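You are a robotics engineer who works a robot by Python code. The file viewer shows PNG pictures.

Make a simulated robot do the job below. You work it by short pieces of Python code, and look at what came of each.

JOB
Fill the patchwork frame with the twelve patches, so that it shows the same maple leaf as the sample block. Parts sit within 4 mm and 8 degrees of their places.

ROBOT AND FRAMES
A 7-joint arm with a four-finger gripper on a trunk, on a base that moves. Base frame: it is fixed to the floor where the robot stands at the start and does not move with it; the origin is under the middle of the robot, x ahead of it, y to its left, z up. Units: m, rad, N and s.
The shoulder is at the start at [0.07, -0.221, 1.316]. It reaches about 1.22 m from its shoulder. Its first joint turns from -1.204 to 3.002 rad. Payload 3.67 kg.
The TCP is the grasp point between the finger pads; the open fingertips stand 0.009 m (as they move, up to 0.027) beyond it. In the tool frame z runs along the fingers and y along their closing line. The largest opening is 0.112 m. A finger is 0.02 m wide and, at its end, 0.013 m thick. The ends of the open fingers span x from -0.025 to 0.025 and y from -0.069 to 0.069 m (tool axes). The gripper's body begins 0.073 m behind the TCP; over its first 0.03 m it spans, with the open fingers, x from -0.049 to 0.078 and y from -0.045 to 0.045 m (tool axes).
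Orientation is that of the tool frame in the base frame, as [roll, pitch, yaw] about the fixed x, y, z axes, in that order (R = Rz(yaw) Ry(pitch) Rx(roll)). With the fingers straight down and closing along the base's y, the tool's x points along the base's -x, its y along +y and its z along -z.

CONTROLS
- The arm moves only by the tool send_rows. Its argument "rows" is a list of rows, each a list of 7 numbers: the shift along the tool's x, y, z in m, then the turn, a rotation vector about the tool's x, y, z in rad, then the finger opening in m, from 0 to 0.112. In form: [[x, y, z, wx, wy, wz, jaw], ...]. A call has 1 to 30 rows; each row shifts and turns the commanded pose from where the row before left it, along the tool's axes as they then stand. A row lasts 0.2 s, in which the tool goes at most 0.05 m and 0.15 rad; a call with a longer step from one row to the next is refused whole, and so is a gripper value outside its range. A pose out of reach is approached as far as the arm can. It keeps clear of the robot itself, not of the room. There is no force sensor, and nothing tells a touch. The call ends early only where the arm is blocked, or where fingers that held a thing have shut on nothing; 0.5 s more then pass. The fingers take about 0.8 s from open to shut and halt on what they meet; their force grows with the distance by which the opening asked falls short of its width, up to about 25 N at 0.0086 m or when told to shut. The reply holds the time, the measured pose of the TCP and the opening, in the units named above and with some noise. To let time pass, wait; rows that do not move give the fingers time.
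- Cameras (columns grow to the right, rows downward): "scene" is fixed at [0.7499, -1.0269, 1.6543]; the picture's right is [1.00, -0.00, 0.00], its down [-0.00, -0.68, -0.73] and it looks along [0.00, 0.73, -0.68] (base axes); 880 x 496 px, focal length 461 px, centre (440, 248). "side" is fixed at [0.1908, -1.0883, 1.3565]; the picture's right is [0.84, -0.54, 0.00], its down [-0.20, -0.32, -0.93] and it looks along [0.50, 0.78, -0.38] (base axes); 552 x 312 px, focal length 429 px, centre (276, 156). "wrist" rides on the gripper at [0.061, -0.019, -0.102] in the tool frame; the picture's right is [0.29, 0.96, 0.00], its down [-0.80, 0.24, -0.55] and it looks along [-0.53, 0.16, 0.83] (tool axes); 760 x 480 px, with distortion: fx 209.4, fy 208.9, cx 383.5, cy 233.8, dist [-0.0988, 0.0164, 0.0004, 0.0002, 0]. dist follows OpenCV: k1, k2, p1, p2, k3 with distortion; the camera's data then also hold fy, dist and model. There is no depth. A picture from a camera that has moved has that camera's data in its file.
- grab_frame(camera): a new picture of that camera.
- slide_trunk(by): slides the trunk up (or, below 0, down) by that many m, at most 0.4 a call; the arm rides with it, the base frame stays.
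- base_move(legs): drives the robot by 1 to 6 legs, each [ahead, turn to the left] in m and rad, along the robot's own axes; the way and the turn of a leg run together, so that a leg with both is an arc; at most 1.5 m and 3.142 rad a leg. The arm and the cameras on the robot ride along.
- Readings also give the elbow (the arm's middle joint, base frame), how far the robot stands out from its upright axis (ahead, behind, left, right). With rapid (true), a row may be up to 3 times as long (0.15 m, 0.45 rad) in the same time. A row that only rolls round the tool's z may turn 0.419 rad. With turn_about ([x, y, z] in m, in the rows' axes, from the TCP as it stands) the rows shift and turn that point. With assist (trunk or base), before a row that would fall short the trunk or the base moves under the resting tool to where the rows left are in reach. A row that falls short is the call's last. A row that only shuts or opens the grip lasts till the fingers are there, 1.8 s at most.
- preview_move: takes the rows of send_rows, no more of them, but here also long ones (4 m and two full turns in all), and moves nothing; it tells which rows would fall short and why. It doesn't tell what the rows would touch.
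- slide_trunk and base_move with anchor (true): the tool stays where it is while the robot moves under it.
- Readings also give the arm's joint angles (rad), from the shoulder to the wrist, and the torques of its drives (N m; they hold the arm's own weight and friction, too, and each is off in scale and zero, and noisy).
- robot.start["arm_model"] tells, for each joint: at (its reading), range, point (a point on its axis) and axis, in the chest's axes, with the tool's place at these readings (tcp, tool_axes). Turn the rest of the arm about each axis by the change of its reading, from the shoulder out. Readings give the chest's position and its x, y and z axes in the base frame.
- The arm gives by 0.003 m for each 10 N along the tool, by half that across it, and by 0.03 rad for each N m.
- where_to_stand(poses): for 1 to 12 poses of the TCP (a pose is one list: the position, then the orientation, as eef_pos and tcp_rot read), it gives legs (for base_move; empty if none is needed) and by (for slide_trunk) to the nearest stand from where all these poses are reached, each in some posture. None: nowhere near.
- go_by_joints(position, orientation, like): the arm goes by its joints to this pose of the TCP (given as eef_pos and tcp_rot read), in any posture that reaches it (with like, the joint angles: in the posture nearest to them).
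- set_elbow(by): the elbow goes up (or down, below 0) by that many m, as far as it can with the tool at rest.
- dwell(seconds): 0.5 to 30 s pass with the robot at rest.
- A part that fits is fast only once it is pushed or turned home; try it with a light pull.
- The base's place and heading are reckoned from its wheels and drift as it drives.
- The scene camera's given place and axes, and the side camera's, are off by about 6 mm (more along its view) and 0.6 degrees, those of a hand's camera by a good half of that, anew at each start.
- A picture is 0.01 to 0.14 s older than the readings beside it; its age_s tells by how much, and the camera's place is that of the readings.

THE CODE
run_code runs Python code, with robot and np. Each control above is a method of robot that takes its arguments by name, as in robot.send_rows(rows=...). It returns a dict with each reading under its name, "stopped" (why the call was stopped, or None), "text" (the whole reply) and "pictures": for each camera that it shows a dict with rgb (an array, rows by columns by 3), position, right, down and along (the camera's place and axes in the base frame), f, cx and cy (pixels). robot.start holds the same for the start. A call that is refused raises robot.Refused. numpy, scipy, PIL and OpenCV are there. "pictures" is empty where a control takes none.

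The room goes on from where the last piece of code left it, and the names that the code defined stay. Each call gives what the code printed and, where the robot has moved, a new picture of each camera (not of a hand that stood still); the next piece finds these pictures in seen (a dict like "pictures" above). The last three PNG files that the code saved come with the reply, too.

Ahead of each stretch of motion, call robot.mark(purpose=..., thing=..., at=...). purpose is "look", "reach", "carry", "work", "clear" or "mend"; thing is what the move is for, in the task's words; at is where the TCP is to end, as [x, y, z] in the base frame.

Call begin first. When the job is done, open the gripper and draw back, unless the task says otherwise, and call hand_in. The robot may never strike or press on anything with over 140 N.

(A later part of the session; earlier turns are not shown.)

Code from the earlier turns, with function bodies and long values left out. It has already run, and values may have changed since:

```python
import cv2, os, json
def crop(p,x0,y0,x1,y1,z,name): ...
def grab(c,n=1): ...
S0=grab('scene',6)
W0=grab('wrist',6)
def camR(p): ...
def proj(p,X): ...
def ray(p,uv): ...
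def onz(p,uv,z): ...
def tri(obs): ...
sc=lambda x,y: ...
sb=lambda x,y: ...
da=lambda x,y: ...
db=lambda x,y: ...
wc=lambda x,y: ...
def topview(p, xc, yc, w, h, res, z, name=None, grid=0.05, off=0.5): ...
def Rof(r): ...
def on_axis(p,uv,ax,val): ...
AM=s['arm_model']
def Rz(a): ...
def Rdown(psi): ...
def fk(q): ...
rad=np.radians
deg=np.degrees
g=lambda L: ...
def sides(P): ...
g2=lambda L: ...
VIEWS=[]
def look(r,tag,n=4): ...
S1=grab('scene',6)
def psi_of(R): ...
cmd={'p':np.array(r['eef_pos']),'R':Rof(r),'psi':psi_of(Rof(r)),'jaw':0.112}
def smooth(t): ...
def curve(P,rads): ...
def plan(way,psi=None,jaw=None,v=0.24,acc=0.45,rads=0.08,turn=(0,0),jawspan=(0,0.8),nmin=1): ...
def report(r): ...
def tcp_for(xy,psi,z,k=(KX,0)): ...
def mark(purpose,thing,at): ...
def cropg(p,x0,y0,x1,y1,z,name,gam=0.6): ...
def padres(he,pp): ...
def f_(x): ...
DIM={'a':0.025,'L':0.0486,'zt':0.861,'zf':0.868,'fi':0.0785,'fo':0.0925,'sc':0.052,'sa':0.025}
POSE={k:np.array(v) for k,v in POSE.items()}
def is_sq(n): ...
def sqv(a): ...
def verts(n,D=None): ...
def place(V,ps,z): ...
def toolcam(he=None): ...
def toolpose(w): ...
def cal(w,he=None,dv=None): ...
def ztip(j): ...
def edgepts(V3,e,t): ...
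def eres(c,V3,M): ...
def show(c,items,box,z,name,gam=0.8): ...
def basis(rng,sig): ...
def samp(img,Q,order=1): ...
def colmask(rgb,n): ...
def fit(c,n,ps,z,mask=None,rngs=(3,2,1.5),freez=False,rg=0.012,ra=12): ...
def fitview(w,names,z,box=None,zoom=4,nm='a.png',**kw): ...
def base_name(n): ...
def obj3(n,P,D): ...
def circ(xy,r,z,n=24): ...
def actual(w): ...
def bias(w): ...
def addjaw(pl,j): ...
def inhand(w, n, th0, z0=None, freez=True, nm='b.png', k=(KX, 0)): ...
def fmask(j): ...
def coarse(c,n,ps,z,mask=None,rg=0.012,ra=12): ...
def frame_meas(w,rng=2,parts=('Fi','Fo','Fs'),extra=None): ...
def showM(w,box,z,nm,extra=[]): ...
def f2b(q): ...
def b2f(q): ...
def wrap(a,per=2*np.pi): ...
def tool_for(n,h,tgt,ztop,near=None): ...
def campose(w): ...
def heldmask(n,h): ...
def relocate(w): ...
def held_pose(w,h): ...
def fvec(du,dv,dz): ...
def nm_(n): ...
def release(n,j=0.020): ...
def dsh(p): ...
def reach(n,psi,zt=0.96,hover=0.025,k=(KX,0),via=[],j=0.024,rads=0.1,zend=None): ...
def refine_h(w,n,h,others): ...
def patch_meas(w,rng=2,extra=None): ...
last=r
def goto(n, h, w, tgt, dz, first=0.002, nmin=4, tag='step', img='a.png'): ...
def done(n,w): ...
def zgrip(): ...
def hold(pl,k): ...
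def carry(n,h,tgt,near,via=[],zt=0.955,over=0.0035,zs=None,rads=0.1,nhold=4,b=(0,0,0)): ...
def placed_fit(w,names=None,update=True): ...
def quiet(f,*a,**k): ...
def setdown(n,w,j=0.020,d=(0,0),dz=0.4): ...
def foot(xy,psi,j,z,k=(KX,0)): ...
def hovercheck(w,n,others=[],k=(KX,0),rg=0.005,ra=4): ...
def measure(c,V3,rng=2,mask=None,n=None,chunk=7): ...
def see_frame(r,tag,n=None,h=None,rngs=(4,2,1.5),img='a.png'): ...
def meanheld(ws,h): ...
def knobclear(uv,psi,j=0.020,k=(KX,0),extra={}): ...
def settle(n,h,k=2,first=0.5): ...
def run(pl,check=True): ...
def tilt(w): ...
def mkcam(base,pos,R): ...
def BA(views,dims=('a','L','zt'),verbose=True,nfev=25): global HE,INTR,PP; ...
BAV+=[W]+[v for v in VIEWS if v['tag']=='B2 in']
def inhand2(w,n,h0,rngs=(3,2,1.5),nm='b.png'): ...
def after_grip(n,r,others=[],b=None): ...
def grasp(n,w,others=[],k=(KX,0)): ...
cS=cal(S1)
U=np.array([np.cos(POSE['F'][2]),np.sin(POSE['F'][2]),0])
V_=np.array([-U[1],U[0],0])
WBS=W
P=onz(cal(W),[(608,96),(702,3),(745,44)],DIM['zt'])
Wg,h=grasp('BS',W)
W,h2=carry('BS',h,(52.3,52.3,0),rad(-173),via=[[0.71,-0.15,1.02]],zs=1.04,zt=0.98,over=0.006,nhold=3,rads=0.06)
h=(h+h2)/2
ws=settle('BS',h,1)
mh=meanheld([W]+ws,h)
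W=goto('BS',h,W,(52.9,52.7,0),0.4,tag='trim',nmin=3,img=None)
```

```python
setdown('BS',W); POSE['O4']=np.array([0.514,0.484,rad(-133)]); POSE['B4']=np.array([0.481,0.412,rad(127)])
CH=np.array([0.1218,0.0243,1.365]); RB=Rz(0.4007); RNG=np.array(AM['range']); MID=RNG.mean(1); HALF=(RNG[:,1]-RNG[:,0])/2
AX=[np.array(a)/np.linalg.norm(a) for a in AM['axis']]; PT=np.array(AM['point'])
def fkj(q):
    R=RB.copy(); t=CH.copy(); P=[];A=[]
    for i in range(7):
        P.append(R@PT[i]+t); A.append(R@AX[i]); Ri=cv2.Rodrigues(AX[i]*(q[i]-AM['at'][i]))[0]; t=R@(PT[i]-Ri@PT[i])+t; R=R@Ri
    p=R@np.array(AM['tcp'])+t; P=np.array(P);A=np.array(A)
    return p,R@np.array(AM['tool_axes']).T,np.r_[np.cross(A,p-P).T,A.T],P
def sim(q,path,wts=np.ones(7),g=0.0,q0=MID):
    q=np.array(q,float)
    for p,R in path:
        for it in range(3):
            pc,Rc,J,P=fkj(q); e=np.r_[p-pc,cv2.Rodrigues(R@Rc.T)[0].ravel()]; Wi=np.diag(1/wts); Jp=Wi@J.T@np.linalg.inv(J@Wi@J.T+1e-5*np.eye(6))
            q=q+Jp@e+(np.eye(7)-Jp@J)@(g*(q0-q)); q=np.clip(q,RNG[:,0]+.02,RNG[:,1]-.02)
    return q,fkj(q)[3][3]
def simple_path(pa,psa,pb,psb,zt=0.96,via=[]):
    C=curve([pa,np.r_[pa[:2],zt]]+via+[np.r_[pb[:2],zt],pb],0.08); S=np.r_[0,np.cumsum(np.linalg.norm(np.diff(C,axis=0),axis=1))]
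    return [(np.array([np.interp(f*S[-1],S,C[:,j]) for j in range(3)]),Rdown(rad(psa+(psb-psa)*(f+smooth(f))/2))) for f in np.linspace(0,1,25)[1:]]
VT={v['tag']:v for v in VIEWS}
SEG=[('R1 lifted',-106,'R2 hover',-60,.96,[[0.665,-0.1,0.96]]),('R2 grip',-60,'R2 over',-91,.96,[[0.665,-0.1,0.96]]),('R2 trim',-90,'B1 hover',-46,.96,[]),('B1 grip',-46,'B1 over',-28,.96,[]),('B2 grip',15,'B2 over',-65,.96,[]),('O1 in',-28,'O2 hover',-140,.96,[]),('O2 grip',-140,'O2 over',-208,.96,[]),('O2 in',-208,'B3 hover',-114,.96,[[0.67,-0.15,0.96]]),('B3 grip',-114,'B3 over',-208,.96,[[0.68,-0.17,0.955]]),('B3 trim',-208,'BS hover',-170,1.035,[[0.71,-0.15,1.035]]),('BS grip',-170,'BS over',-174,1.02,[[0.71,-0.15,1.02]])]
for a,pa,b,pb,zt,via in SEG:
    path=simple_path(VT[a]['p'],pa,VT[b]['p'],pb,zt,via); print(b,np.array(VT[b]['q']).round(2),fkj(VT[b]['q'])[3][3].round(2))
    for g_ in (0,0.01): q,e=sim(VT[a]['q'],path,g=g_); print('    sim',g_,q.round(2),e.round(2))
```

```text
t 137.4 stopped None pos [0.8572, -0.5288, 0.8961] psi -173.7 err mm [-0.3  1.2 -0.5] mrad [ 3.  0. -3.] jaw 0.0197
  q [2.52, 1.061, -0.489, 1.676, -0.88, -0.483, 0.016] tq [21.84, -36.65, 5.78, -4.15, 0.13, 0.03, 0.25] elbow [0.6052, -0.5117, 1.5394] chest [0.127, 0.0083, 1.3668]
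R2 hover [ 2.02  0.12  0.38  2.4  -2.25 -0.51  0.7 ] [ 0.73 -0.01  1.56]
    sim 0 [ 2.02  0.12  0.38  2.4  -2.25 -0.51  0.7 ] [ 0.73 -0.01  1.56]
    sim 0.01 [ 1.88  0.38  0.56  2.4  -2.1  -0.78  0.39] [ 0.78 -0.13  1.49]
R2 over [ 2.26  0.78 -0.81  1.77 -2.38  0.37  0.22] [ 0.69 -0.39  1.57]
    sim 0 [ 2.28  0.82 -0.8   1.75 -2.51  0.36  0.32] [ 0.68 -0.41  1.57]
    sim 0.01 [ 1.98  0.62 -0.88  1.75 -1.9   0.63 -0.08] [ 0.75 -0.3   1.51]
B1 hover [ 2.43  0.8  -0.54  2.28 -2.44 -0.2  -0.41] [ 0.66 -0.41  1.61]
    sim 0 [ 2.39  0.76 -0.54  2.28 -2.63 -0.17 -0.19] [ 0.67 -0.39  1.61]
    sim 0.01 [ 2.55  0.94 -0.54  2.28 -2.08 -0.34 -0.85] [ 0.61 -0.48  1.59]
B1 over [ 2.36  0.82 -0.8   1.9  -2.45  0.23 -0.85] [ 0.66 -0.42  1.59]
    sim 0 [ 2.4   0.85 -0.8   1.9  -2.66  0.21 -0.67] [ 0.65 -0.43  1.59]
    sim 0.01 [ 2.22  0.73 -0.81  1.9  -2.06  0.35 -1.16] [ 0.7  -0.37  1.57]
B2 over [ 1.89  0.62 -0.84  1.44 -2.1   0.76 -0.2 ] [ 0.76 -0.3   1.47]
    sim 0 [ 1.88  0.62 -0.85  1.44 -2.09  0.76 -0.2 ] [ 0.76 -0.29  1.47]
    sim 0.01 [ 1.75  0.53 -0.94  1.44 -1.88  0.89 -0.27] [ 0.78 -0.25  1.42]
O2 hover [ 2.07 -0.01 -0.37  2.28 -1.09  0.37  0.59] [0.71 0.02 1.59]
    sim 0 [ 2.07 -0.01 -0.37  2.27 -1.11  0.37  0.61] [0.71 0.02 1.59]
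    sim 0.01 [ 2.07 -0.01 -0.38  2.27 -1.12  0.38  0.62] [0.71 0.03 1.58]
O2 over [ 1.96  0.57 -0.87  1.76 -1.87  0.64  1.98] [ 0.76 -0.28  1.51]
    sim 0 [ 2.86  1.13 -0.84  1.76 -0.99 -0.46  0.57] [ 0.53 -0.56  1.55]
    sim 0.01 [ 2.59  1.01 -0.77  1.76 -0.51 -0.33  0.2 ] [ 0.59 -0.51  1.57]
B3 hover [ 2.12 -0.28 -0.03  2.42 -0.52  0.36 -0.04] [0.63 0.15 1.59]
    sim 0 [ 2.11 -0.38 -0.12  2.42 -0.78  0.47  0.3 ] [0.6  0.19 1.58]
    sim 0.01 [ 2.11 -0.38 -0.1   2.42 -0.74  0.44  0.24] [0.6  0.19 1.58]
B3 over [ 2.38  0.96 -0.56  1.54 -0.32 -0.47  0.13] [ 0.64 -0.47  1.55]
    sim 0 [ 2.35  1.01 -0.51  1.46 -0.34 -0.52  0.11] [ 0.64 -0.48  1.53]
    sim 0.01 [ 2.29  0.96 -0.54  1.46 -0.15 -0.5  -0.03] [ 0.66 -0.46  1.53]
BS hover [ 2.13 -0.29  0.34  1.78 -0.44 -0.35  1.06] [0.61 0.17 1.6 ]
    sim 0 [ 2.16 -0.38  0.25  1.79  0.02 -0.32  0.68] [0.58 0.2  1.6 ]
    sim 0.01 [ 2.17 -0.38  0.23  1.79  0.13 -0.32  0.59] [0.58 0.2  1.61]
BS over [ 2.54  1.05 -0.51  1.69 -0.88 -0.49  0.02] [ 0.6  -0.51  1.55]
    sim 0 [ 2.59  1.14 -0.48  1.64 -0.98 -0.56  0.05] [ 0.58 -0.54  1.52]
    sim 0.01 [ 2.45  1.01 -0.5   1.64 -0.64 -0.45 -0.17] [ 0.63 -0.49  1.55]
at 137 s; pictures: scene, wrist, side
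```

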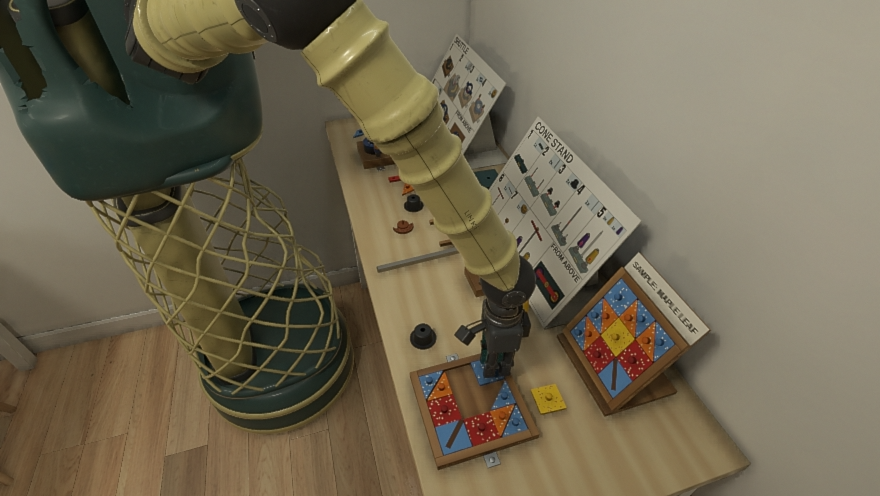

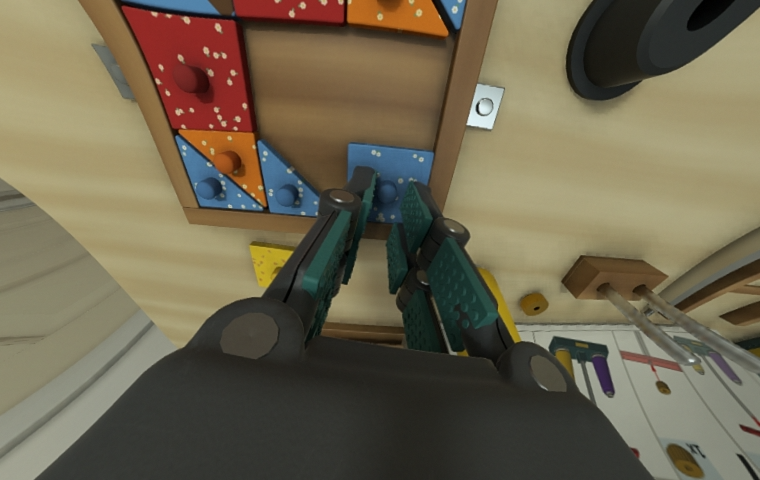

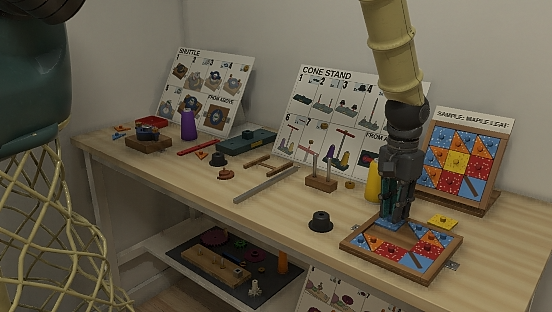

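```python
def sim(q,path,g=0.25,mg=0.3):
    q=np.array(q,float); m6=9; err=0
    for p,R in path:
        for it in range(2):
            pc,Rc,J,P=fkj(q); e=np.r_[p-pc,cv2.Rodrigues(R@Rc.T)[0].ravel()]; Jp=J.T@np.linalg.inv(J@J.T+1e-5*np.eye(6))
            push=g*(np.maximum(RNG[:,0]+mg-q,0)-np.maximum(q-RNG[:,1]+mg,0)); push[3]=0
            q=q+Jp@e+(np.eye(7)-Jp@J)@push; q=np.clip(q,RNG[:,0]+.02,RNG[:,1]-.02)
        err=max(err,np.linalg.norm(fkj(q)[0]-p))
    return q,fkj(q)[3][3],err
lat=lambda p:-(RB.T@(np.array(p)-CH))[1]
lean=lambda e,p:160*(lat(e)+0.55*lat(p)-1.04)
for a,pa,b,pb,zt,via in SEG[6:]:
    q,e,er=sim(VT[a]['q'],simple_path(VT[a]['p'],pa,VT[b]['p'],pb,zt,via)); print(b,np.array(VT[b]['q']).round(2),q.round(2),round(lean(e,VT[b]['p'])))
TG={'B4':(-9,61,25),'O4':(43.8,8.7,-75),'O3':(9.3,43.8,-22),'Y':(0,0,3.8)}
VIA={'B4':[[0.69,-0.05,0.99]],'O4':[[0.69,-0.05,0.99]],'O3':[],'Y':[]}
def step(st,n,pp):
    q,p,ps=st; pk=pp-TG[n][2]; a=tcp_for(POSE[n],rad(pk),0.887); b=tcp_for(f2b([TG[n][0]*1e-3,TG[n][1]*1e-3,0]),rad(pp),0.895); zt=0.99 if VIA[n] else 0.95
    q1,e1,r1=sim(q,simple_path(p,ps,a,pk,zt,VIA[n])); q2,e2,r2=sim(q1,simple_path(a,pk,b,pp,zt,VIA[n]))
    return (q2,b,pp),'%s pick %d place %d lean %d/%d err %.3f q1 %s q2 %s'%(n,pk,pp,lean(e1,a),lean(e2,b),max(r1,r2),q1.round(1),q2.round(1))
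st0=(np.array(last['joint angles']),cmd['p'],deg(cmd['psi']))
for pp in (-28,-73,-118,-163,-208,-253):
    st,t=step(st0,'B4',pp); print(t,knobclear(TG['B4'],rad(pp)))
    for n,p2 in (('O3',-208),('O4',-48)): print('      ',step(st,n,p2)[1])
for pp in (-28,-48): print(step(st0,'O4',pp)[1])
for pp in (-18,-28,-38,-48,-58): print(pp,knobclear(TG['O4'],rad(pp),extra={'O3':(9.3,43.8)}),knobclear(TG['O3'],rad(pp-170),extra={'O4':(43.8,8.7),'B4':(-9,61)}))
```

```text
O2 over [ 1.96  0.57 -0.87  1.76 -1.87  0.64  1.98] [ 2.74  1.08 -0.8   1.76 -0.82 -0.4   0.45] 15
B3 hover [ 2.12 -0.28 -0.03  2.42 -0.52  0.36 -0.04] [ 2.11 -0.38 -0.1   2.42 -0.74  0.44  0.24] -145
B3 over [ 2.38  0.96 -0.56  1.54 -0.32 -0.47  0.13] [ 2.34  1.   -0.52  1.46 -0.31 -0.52  0.08] 17
BS hover [ 2.13 -0.29  0.34  1.78 -0.44 -0.35  1.06] [ 2.16 -0.38  0.27  1.79 -0.05 -0.32  0.74] -170
BS over [ 2.54  1.05 -0.51  1.69 -0.88 -0.49  0.02] [ 2.57  1.12 -0.48  1.64 -0.94 -0.55  0.03] 15
B4 pick -53 place -28 lean -185/-7 err 0.010 q1 [ 2.  -0.4  0.7  1.8 -1.3 -0.5  0. ] q2 [ 2.1  0.7 -0.7  1.8 -2.2  0.4 -1. ] {'B1': 7.2, 'O2': 9.0, 'BS': 36.7}
       O3 pick -186 place -208 lean -128/14 err 0.000 q1 [ 2.1 -0.1  0.1  2.2 -0.3  0.1  0.9] q2 [ 2.5  1.  -0.6  1.7 -0.7 -0.4  0.4]
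       O4 pick 27 place -48 lean -187/1 err 0.186 q1 [ 2.2 -0.4  0.4  1.8 -2.8  0.3  0.4] q2 [ 2.1  0.8 -0.7  1.6 -2.6  0.4 -0.2]
B4 pick -98 place -73 lean -185/-3 err 0.061 q1 [ 2.1 -0.4  0.6  1.8 -1.  -0.3  0.6] q2 [ 2.2  0.8 -0.7  1.8 -2.5  0.3  0.1] {'O2': 8.8, 'B1': 23.3, 'BS': 33.0}
       O3 pick -186 place -208 lean -83/18 err 0.000 q1 [ 1.9  0.4  0.5  2.2 -1.9 -0.6  2.2] q2 [ 2.7  1.2 -0.6  1.7 -1.  -0.5  0.6]
       O4 pick 27 place -48 lean -187/1 err 0.180 q1 [ 2.2 -0.4  0.4  1.8 -2.8  0.3  0.5] q2 [ 2.1  0.8 -0.7  1.6 -2.6  0.4 -0.2]
B4 pick -143 place -118 lean -183/-12 err 0.095 q1 [ 2.2 -0.4  0.5  1.9 -0.6 -0.2  1.1] q2 [ 2.1  0.6 -0.8  1.8 -2.   0.5  0.5] {'BS': 21.2, 'O2': 21.9, 'B1': 24.0}
       O3 pick -186 place -208 lean -132/17 err 0.000 q1 [ 2.1 -0.2  0.   2.2 -0.7  0.1  1.4] q2 [ 2.7  1.1 -0.6  1.7 -1.  -0.5  0.6]
       O4 pick 27 place -48 lean -187/1 err 0.181 q1 [ 2.2 -0.4  0.4  1.8 -2.8  0.3  0.5] q2 [ 2.1  0.8 -0.7  1.6 -2.6  0.4 -0.2]
B4 pick -188 place -163 lean -182/14 err 0.114 q1 [ 2.2 -0.4  0.4  1.9 -0.2 -0.2  1.5] q2 [ 2.7  1.1 -0.7  1.8 -1.1 -0.5 -0.1] {'BS': 16.0, 'O2': 18.9, 'B1': 36.4}
       O3 pick -186 place -208 lean -128/14 err 0.000 q1 [ 2.1 -0.1  0.   2.2 -0.4  0.1  1. ] q2 [ 2.6  1.1 -0.6  1.7 -0.7 -0.4  0.4]
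       O4 pick 27 place -48 lean -187/1 err 0.180 q1 [ 2.2 -0.4  0.4  1.8 -2.8  0.3  0.5] q2 [ 2.1  0.8 -0.7  1.6 -2.6  0.4 -0.2]
B4 pick -233 place -208 lean -182/14 err 0.128 q1 [ 2.2 -0.4  0.4  1.9  0.2 -0.1  1.9] q2 [ 2.7  1.1 -0.7  1.7 -0.9 -0.4  0.6] {'O2': 9.0, 'BS': 11.8, 'B1': 24.7}
       O3 pick -186 place -208 lean -130/16 err 0.000 q1 [ 2.1 -0.2  0.   2.2 -0.6  0.1  1.3] q2 [ 2.6  1.1 -0.6  1.7 -0.9 -0.5  0.5]
       O4 pick 27 place -48 lean -187/1 err 0.179 q1 [ 2.2 -0.4  0.4  1.8 -2.8  0.3  0.5] q2 [ 2.1  0.8 -0.7  1.6 -2.6  0.4 -0.2]
B4 pick -278 place -253 lean -182/13 err 0.144 q1 [ 2.3 -0.4  0.4  1.9  0.5 -0.1  2.4] q2 [ 2.6  1.1 -0.7  1.7 -0.8 -0.4  1.3] {'O2': 6.0, 'B1': 23.3, 'R2': 23.7}
       O3 pick -186 place -208 lean -132/17 err 0.000 q1 [ 2.1 -0.2  0.   2.2 -0.8  0.1  1.4] q2 [ 2.7  1.2 -0.6  1.7 -1.  -0.5  0.6]
       O4 pick 27 place -48 lean -187/1 err 0.178 q1 [ 2.2 -0.4  0.4  1.7 -2.8  0.3  0.5] q2 [ 2.1  0.8 -0.7  1.6 -2.6  0.4 -0.2]
O4 pick 47 place -28 lean -187/1 err 0.175 q1 [ 2.2 -0.4  0.4  1.8 -2.8  0.3  0.1] q2 [ 2.2  0.8 -0.7  1.6 -2.6  0.4 -0.6]
O4 pick 27 place -48 lean -187/1 err 0.180 q1 [ 2.2 -0.4  0.4  1.8 -2.8  0.3  0.5] q2 [ 2.1  0.8 -0.7  1.6 -2.6  0.4 -0.2]
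-18 {'O3': 2.4, 'B3': 8.7, 'BS': 12.1} {'BS': -3.0, 'O4': 0.1, 'B4': 7.9}
-28 {'O3': 3.9, 'BS': 8.2, 'B3': 9.6} {'O4': 2.4, 'BS': 2.9, 'B4': 8.9}
-38 {'O3': 2.5, 'BS': 3.5, 'B3': 8.7} {'O4': 3.9, 'BS': 7.8, 'B4': 9.4}
-48 {'BS': -2.3, 'O3': 0.4, 'B3': 7.6} {'O4': 2.5, 'B4': 8.6, 'BS': 11.7}
-58 {'BS': -6.0, 'O3': -2.9, 'B3': 5.7} {'O4': 0.4, 'B4': 7.3, 'BS': 14.2}
at 137 s; pictures: none, as the robot has not moved
```

```python
def line(v,z,u0,u1): return np.array([U*u0+V_*v+[0,0,z],U*u1+V_*v+[0,0,z]])
it=[(line(0.40,0,-1.0,1.0),None)]
S0c=mkcam(S0,cS['position'],camR(cS))
show(S0c,it,(20,240,380,370),4,'a.png',gam=0.6)
show(cal(W0),it,(500,90,640,240),7,'b.png',gam=0.6)
show(cal(VT['B3 hover']),it,(480,130,760,300),5,'c.png',gam=0.6)
```

```text
at 137 s; pictures: a.png, b.png, c.png
```

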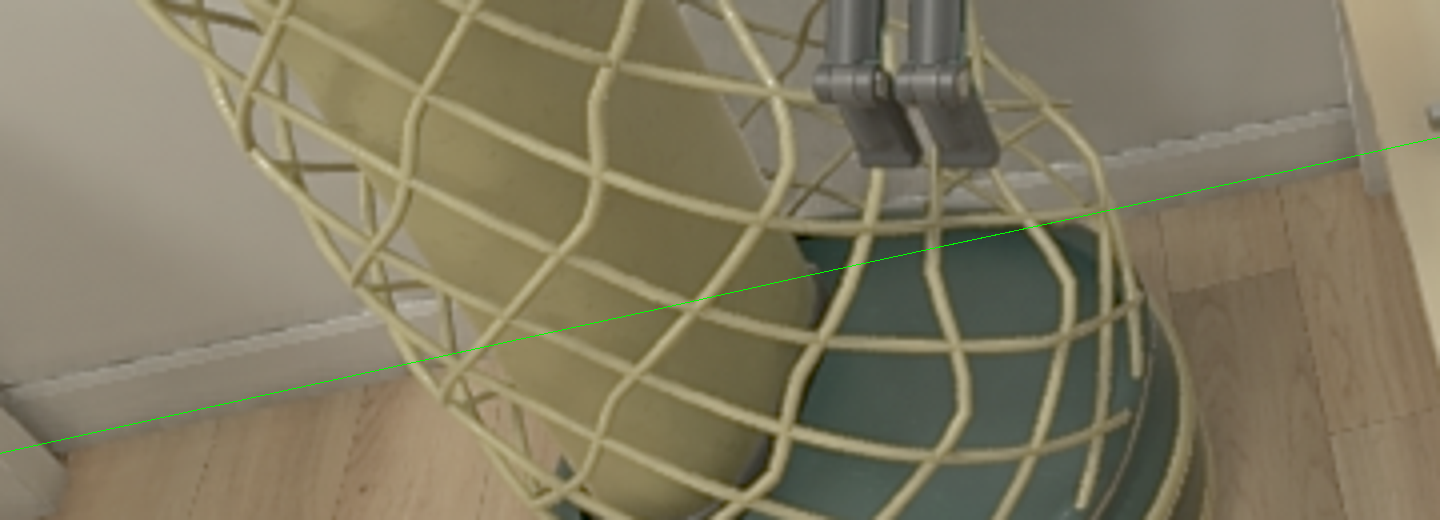

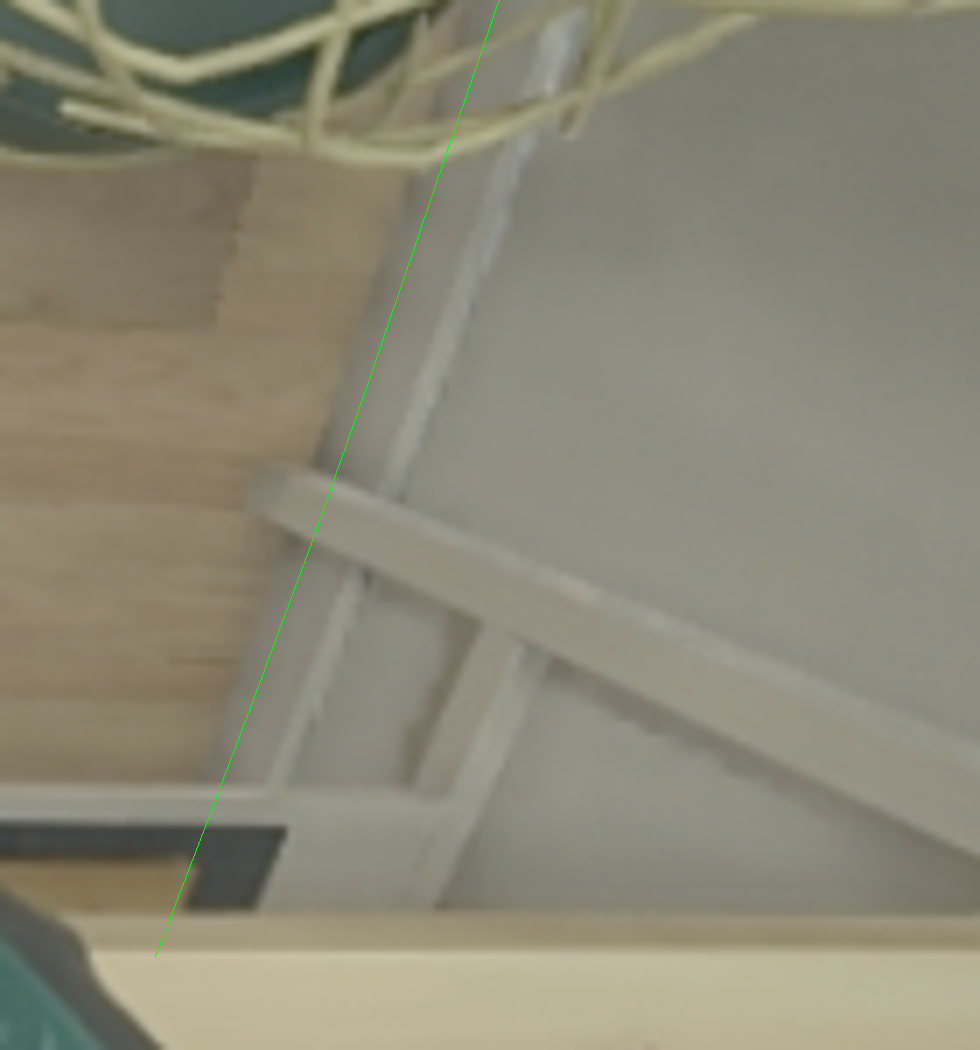

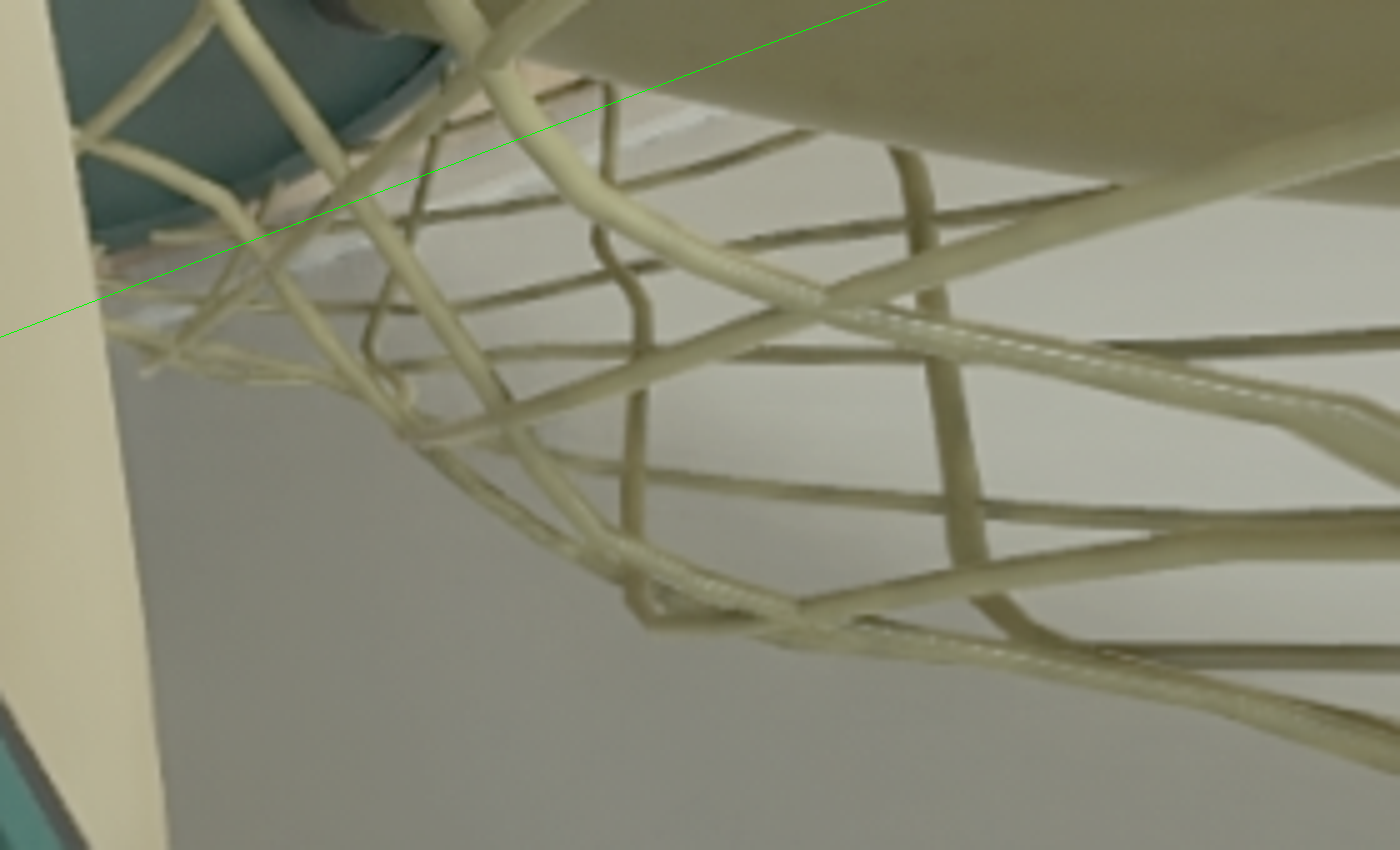

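```python
UV=lambda P:np.c_[P@U,P@V_,P[:,2]]
print('foot scene',UV(onz(cS,np.array([(70,451),(370,386),(1160,214),(1355,170)])/4+[20,240],0)))
print('foot wrist',UV(onz(cal(W0),np.array([(402,200),(320,440),(262,590),(200,780)])/7+[500,90],0)))
for z in (0.07,0.08,0.09,0.1):
    print(z,'wall edge',UV(onz(cS,np.array([(1160,143),(1340,104)])/4+[20,240],z))[:,1],UV(onz(cal(W0),np.array([(505,250),(408,485)])/7+[500,90],z))[:,1])
print('table end',UV(onz(cal(WBS),[(580,256),(660,163),(755,72)],0.852)),UV(np.array([[0.514,0.484,0],[0.481,0.412,0]])))
w=VT['stand']; p,R=actual(w); 
it=[(np.array([p+R@np.array(a) for a in [(x,y,-0.085),(x,y,-0.14)]]),None) for x,y in [(0.085,-0.04),(0.085,0.0),(0.061,-0.019)]]
show(cS,it,(380,20,480,200),7,'a.png',gam=0.6)
p,R=actual(W0); it=[(np.array([p+R@np.array(a) for a in [(x,y,-0.085),(x,y,-0.14)]]),None) for x,y in [(0.085,-0.04),(0.085,0.0),(0.061,-0.019)]]
show(S0c,it,(165,80,305,290),6,'b.png',gam=0.6)
```

```text
foot scene [[-0.8746  0.3808  0.    ]
 [-0.5884  0.3791  0.    ]
 [ 0.2585  0.3755 -0.    ]
 [ 0.492   0.3771  0.    ]]
foot wrist [[0.2934 0.3748 0.    ]
 [0.4828 0.3738 0.    ]
 [0.6152 0.3684 0.    ]
 [0.8018 0.3753 0.    ]]
0.07 wall edge [0.4219 0.4231] [0.4204 0.4125]
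0.08 wall edge [0.4116 0.4128] [0.4117 0.4039]
0.09 wall edge [0.4013 0.4026] [0.4031 0.3953]
0.1 wall edge [0.3911 0.3923] [0.3944 0.3867]
table end [[0.8108 0.3806 0.852 ]
 [0.6947 0.3854 0.852 ]
 [0.6331 0.3831 0.852 ]] [[0.6329 0.3128 0.    ]
 [0.5803 0.2536 0.    ]]
at 137 s; pictures: a.png, b.png
```

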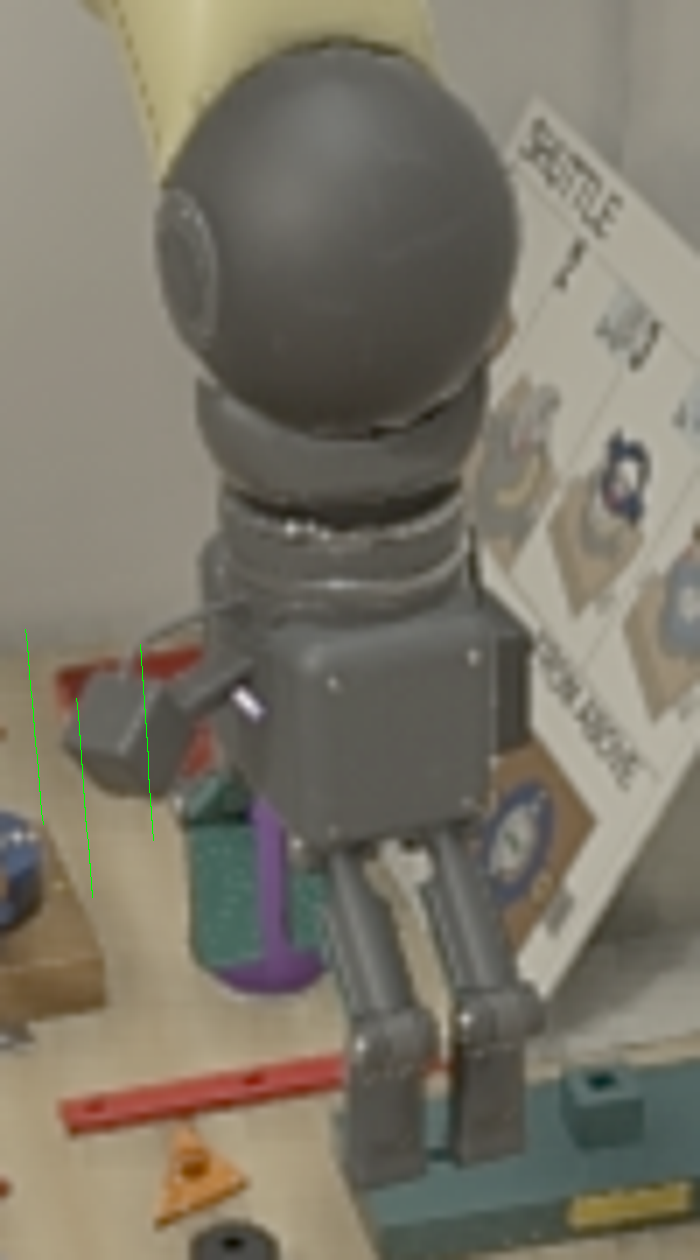

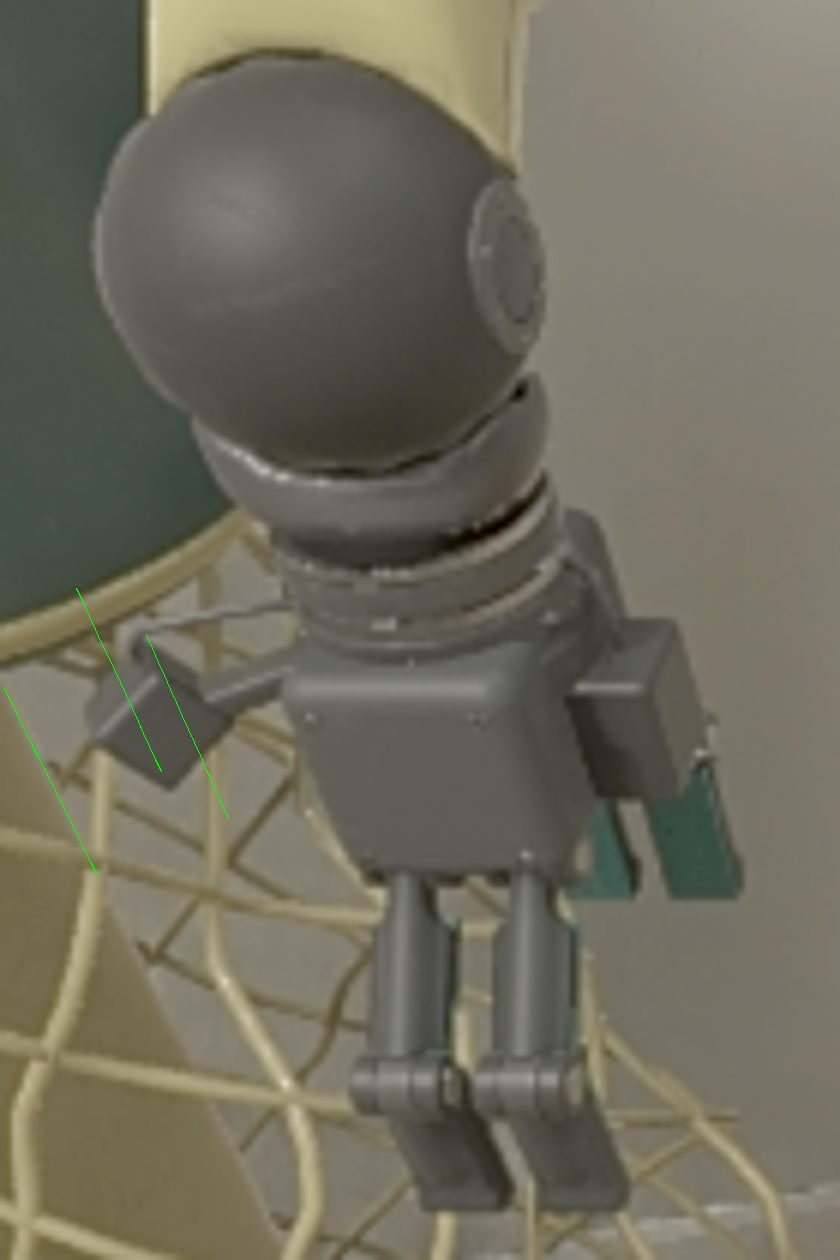

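```python
W=reach('B4',rad(-53),zt=0.985,via=[[0.70,-0.08,0.98]],hover=0.035,rads=0.07)
hovercheck(W,'B4',['O4'],rg=0.008,ra=8); print(bias(W)*1e3,tilt(W))
```

```text
27 rows 0.4505682772835356
t 143.9 stopped None pos [0.4733, 0.4258, 0.9223] psi -53.0 err mm [1.3 1.8 0.8] mrad [-0. -1.  0.] jaw 0.0234
  q [1.916, -0.241, 0.81, 1.878, -1.415, -0.686, 0.093] tq [39.19, 8.96, 10.52, -0.66, 0.07, 0.14, 0.12] elbow [0.6521, 0.1692, 1.5113] chest [0.1217, 0.0239, 1.3647]
 chest z [0.0002, -0.0001, 1.0] [1.571, -2.967]
B4 hover B4 [0.4823 0.4092 2.1809 0.8573] 125.0 0.12 [ 6 12  5]
B4 hover O4 [ 0.5146  0.4849 -2.3122  0.8573] -132.5 0.17 [ 9 10  5]
height by size: 1.06 mm
[ 0.8615  0.8204 -0.0747] [-0.7909 -0.5358  0.0345]
at 144 s; pictures: scene, wrist, side, a.png
```

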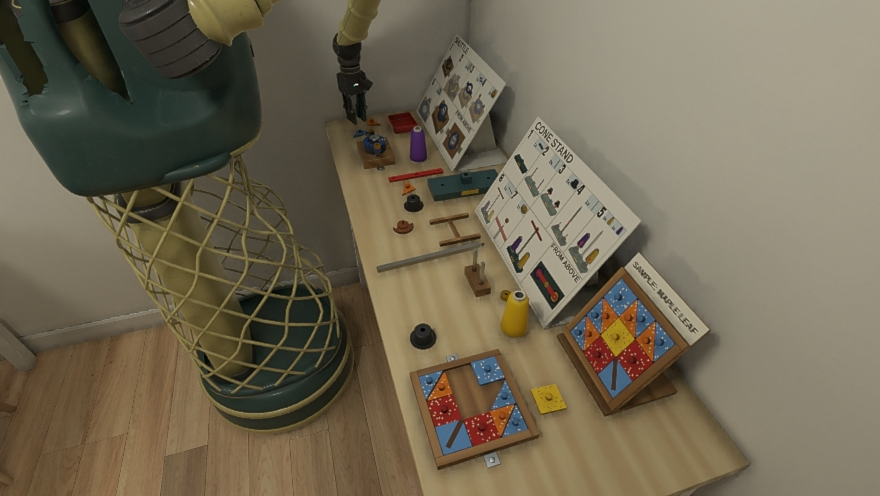

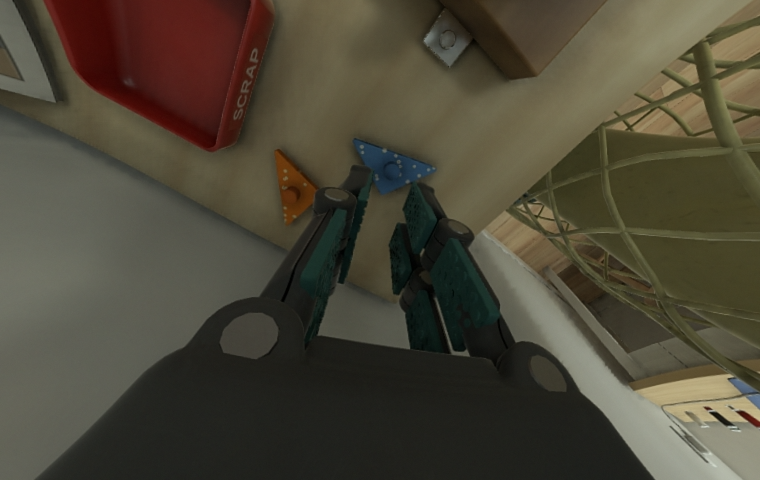

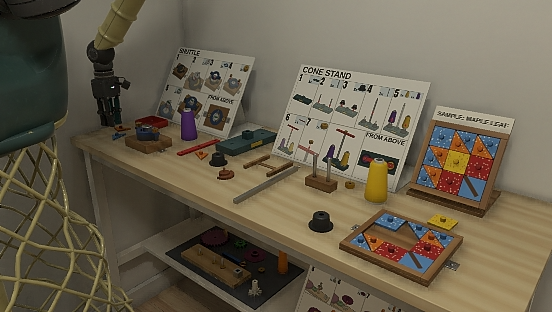

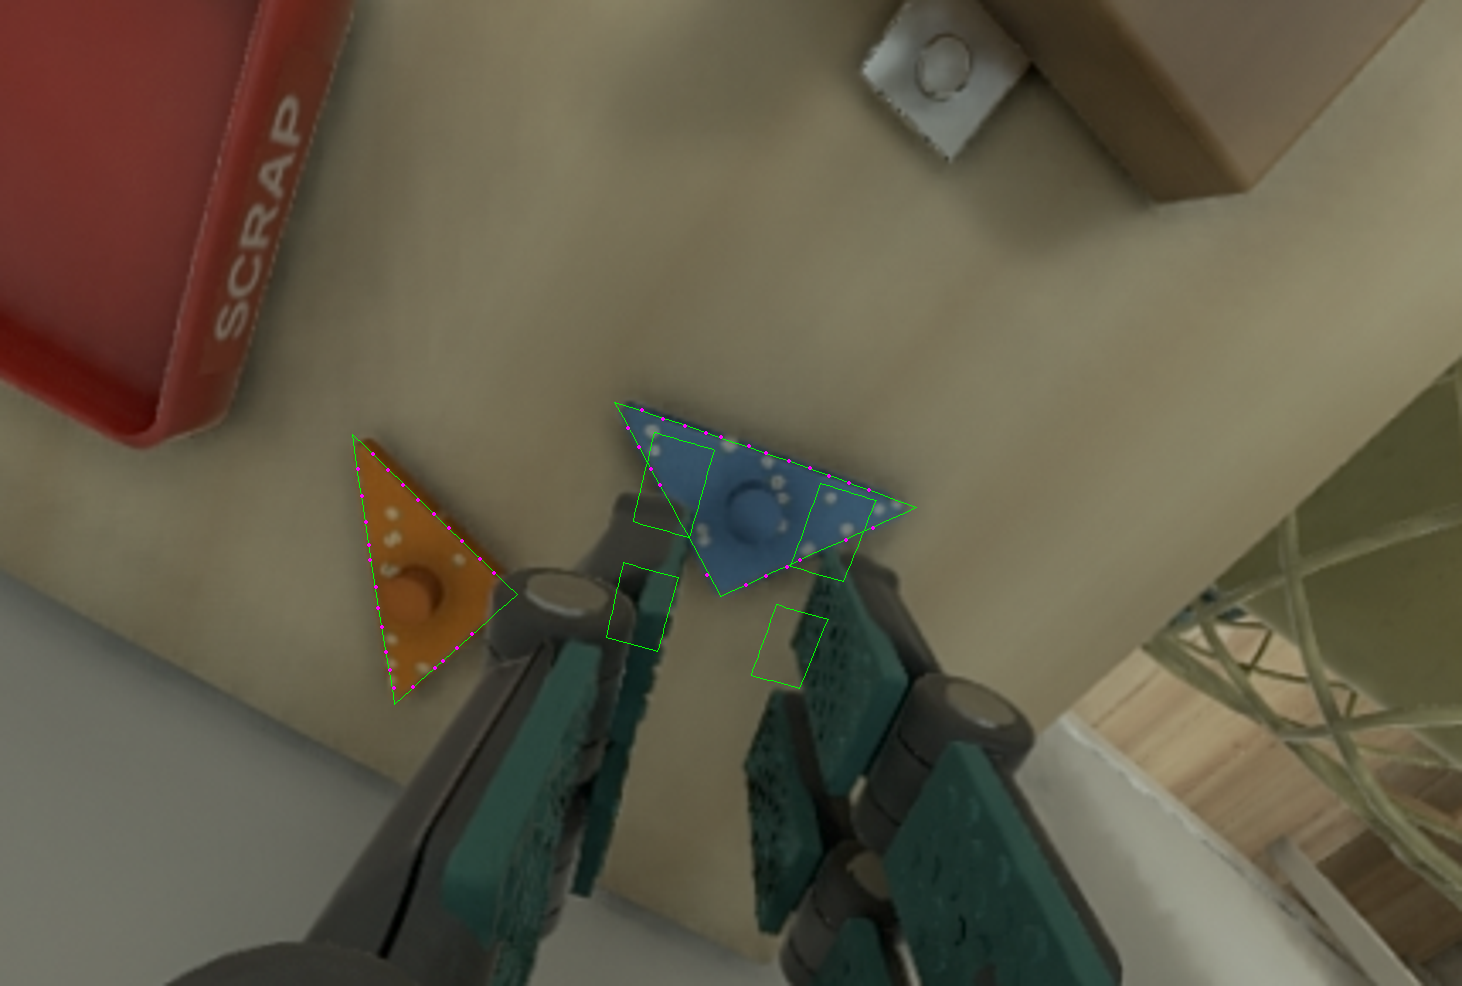

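```python
W['dv']=np.array([0,0,-0.0006,0,0,0]); res=fitview(W,['B4','O4'],DIM['zt'],rg=0); POSE['B4']=res['B4'][:3]; POSE['O4']=res['O4'][:3]; WB4=W
print('table end',UV(onz(cal(W),[(172,188),(286,252),(397,303)],0.852)))
Wg,h=grasp('B4',W,['O4'])
W,h2=carry('B4',h,(-9.3,61.1,135),rad(-28),via=[[0.70,-0.08,0.98]],zs=1.0,zt=0.96,over=0.006,nhold=3,rads=0.06,b=(0,0.8,0))
placed_fit(W,['BS']); h=(h+h2)/2; ws=settle('B4',h,1); mh=meanheld([W]+ws,h)
```

```text
B4 hover B4 [0.4824 0.4092 2.1796 0.8573] 124.9 0.1 [ 6 12  5]
B4 hover O4 [ 0.5146  0.4845 -2.3147  0.8573] -132.6 0.22 [ 9 10  5]
table end [[0.7311 0.3785 0.852 ]
 [0.615  0.3822 0.852 ]
 [0.4744 0.3768 0.852 ]]
bias [ 0.8615  0.8204 -0.6747]
t 146.4 stopped None pos [0.4743, 0.4219, 0.8857] psi -53.0 err mm [ 1.8  1.5 -1.5] mrad [-1. -0. -2.] jaw 0.0122
  q [1.833, -0.227, 0.799, 1.854, -1.506, -0.712, 0.131] tq [39.87, 5.57, 10.55, 0.25, 0.03, 0.19, 0.14] elbow [0.665, 0.1697, 1.4686] chest [0.1209, 0.0252, 1.3651]
B4 grip O4 [ 0.5148  0.4856 -2.3208  0.8573] -133.0 0.11 [11 12  7]
knob was at [ 14.0993   0.484  -28.9013] bias [ 0.9017 -0.1447 -1.0263]
in hand B4 [ 14.06   0.35 -28.91] 176.92 expected [ 14.1   0.  -28.9] 177.74 0.22 [2 2 4]
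28 rows
t 154.1 stopped None pos [0.7679, -0.5351, 0.9067] psi -24.9 err mm [-1.   1.4  0.4] mrad [-0. -2.  0.] jaw 0.0122
  q [2.704, 1.049, -0.733, 1.838, -0.963, -0.374, -2.552] tq [17.37, -39.09, 4.1, -3.04, 0.21, 0.19, 0.13] elbow [0.5662, -0.5309, 1.5685] chest [0.1248, 0.0197, 1.3649]
[6.283, -0.524]
 dv [ 0.3  0.2 -0.5  0.6  0.4  1.9] bias [-0.13  1.06 -0.96] {'Fi': (40, 0.15), 'Fo': (41, 0.12), 'Fs': (35, 0.1), 'R1@': (45, 0.17), 'R2@': (34, 0.11), 'O1@': (27, 0.2), 'O2@': (5, 0.35), 'B3@': (27, 0.11), 'BS@': (25, 0.23)} chest z [0.0018, -0.0038, 1.0]
 held at [-8.8  61.91] angle 135.19 top over final 11.27 mm
in hand B4 [ 14.21   0.35 -28.84] 177.35 expected [ 14.06   0.35 -28.91] 176.92 0.13 [3 7 4]
   BS [53.1  52.11] -0.05 was [53.04 52.11] 0.25 [13  0 12  0]
154.6 [-8.62 60.41] 135.34 9.61 bias [ 0.42 -0.29 -2.65] [0.0013, -0.0027, 1.0]
mean held [-8.69 61.13] 135.37 10.45 mean bias [ 0.15  0.38 -1.81]
at 155 s; pictures: scene, wrist, side, b.png, a.png
```

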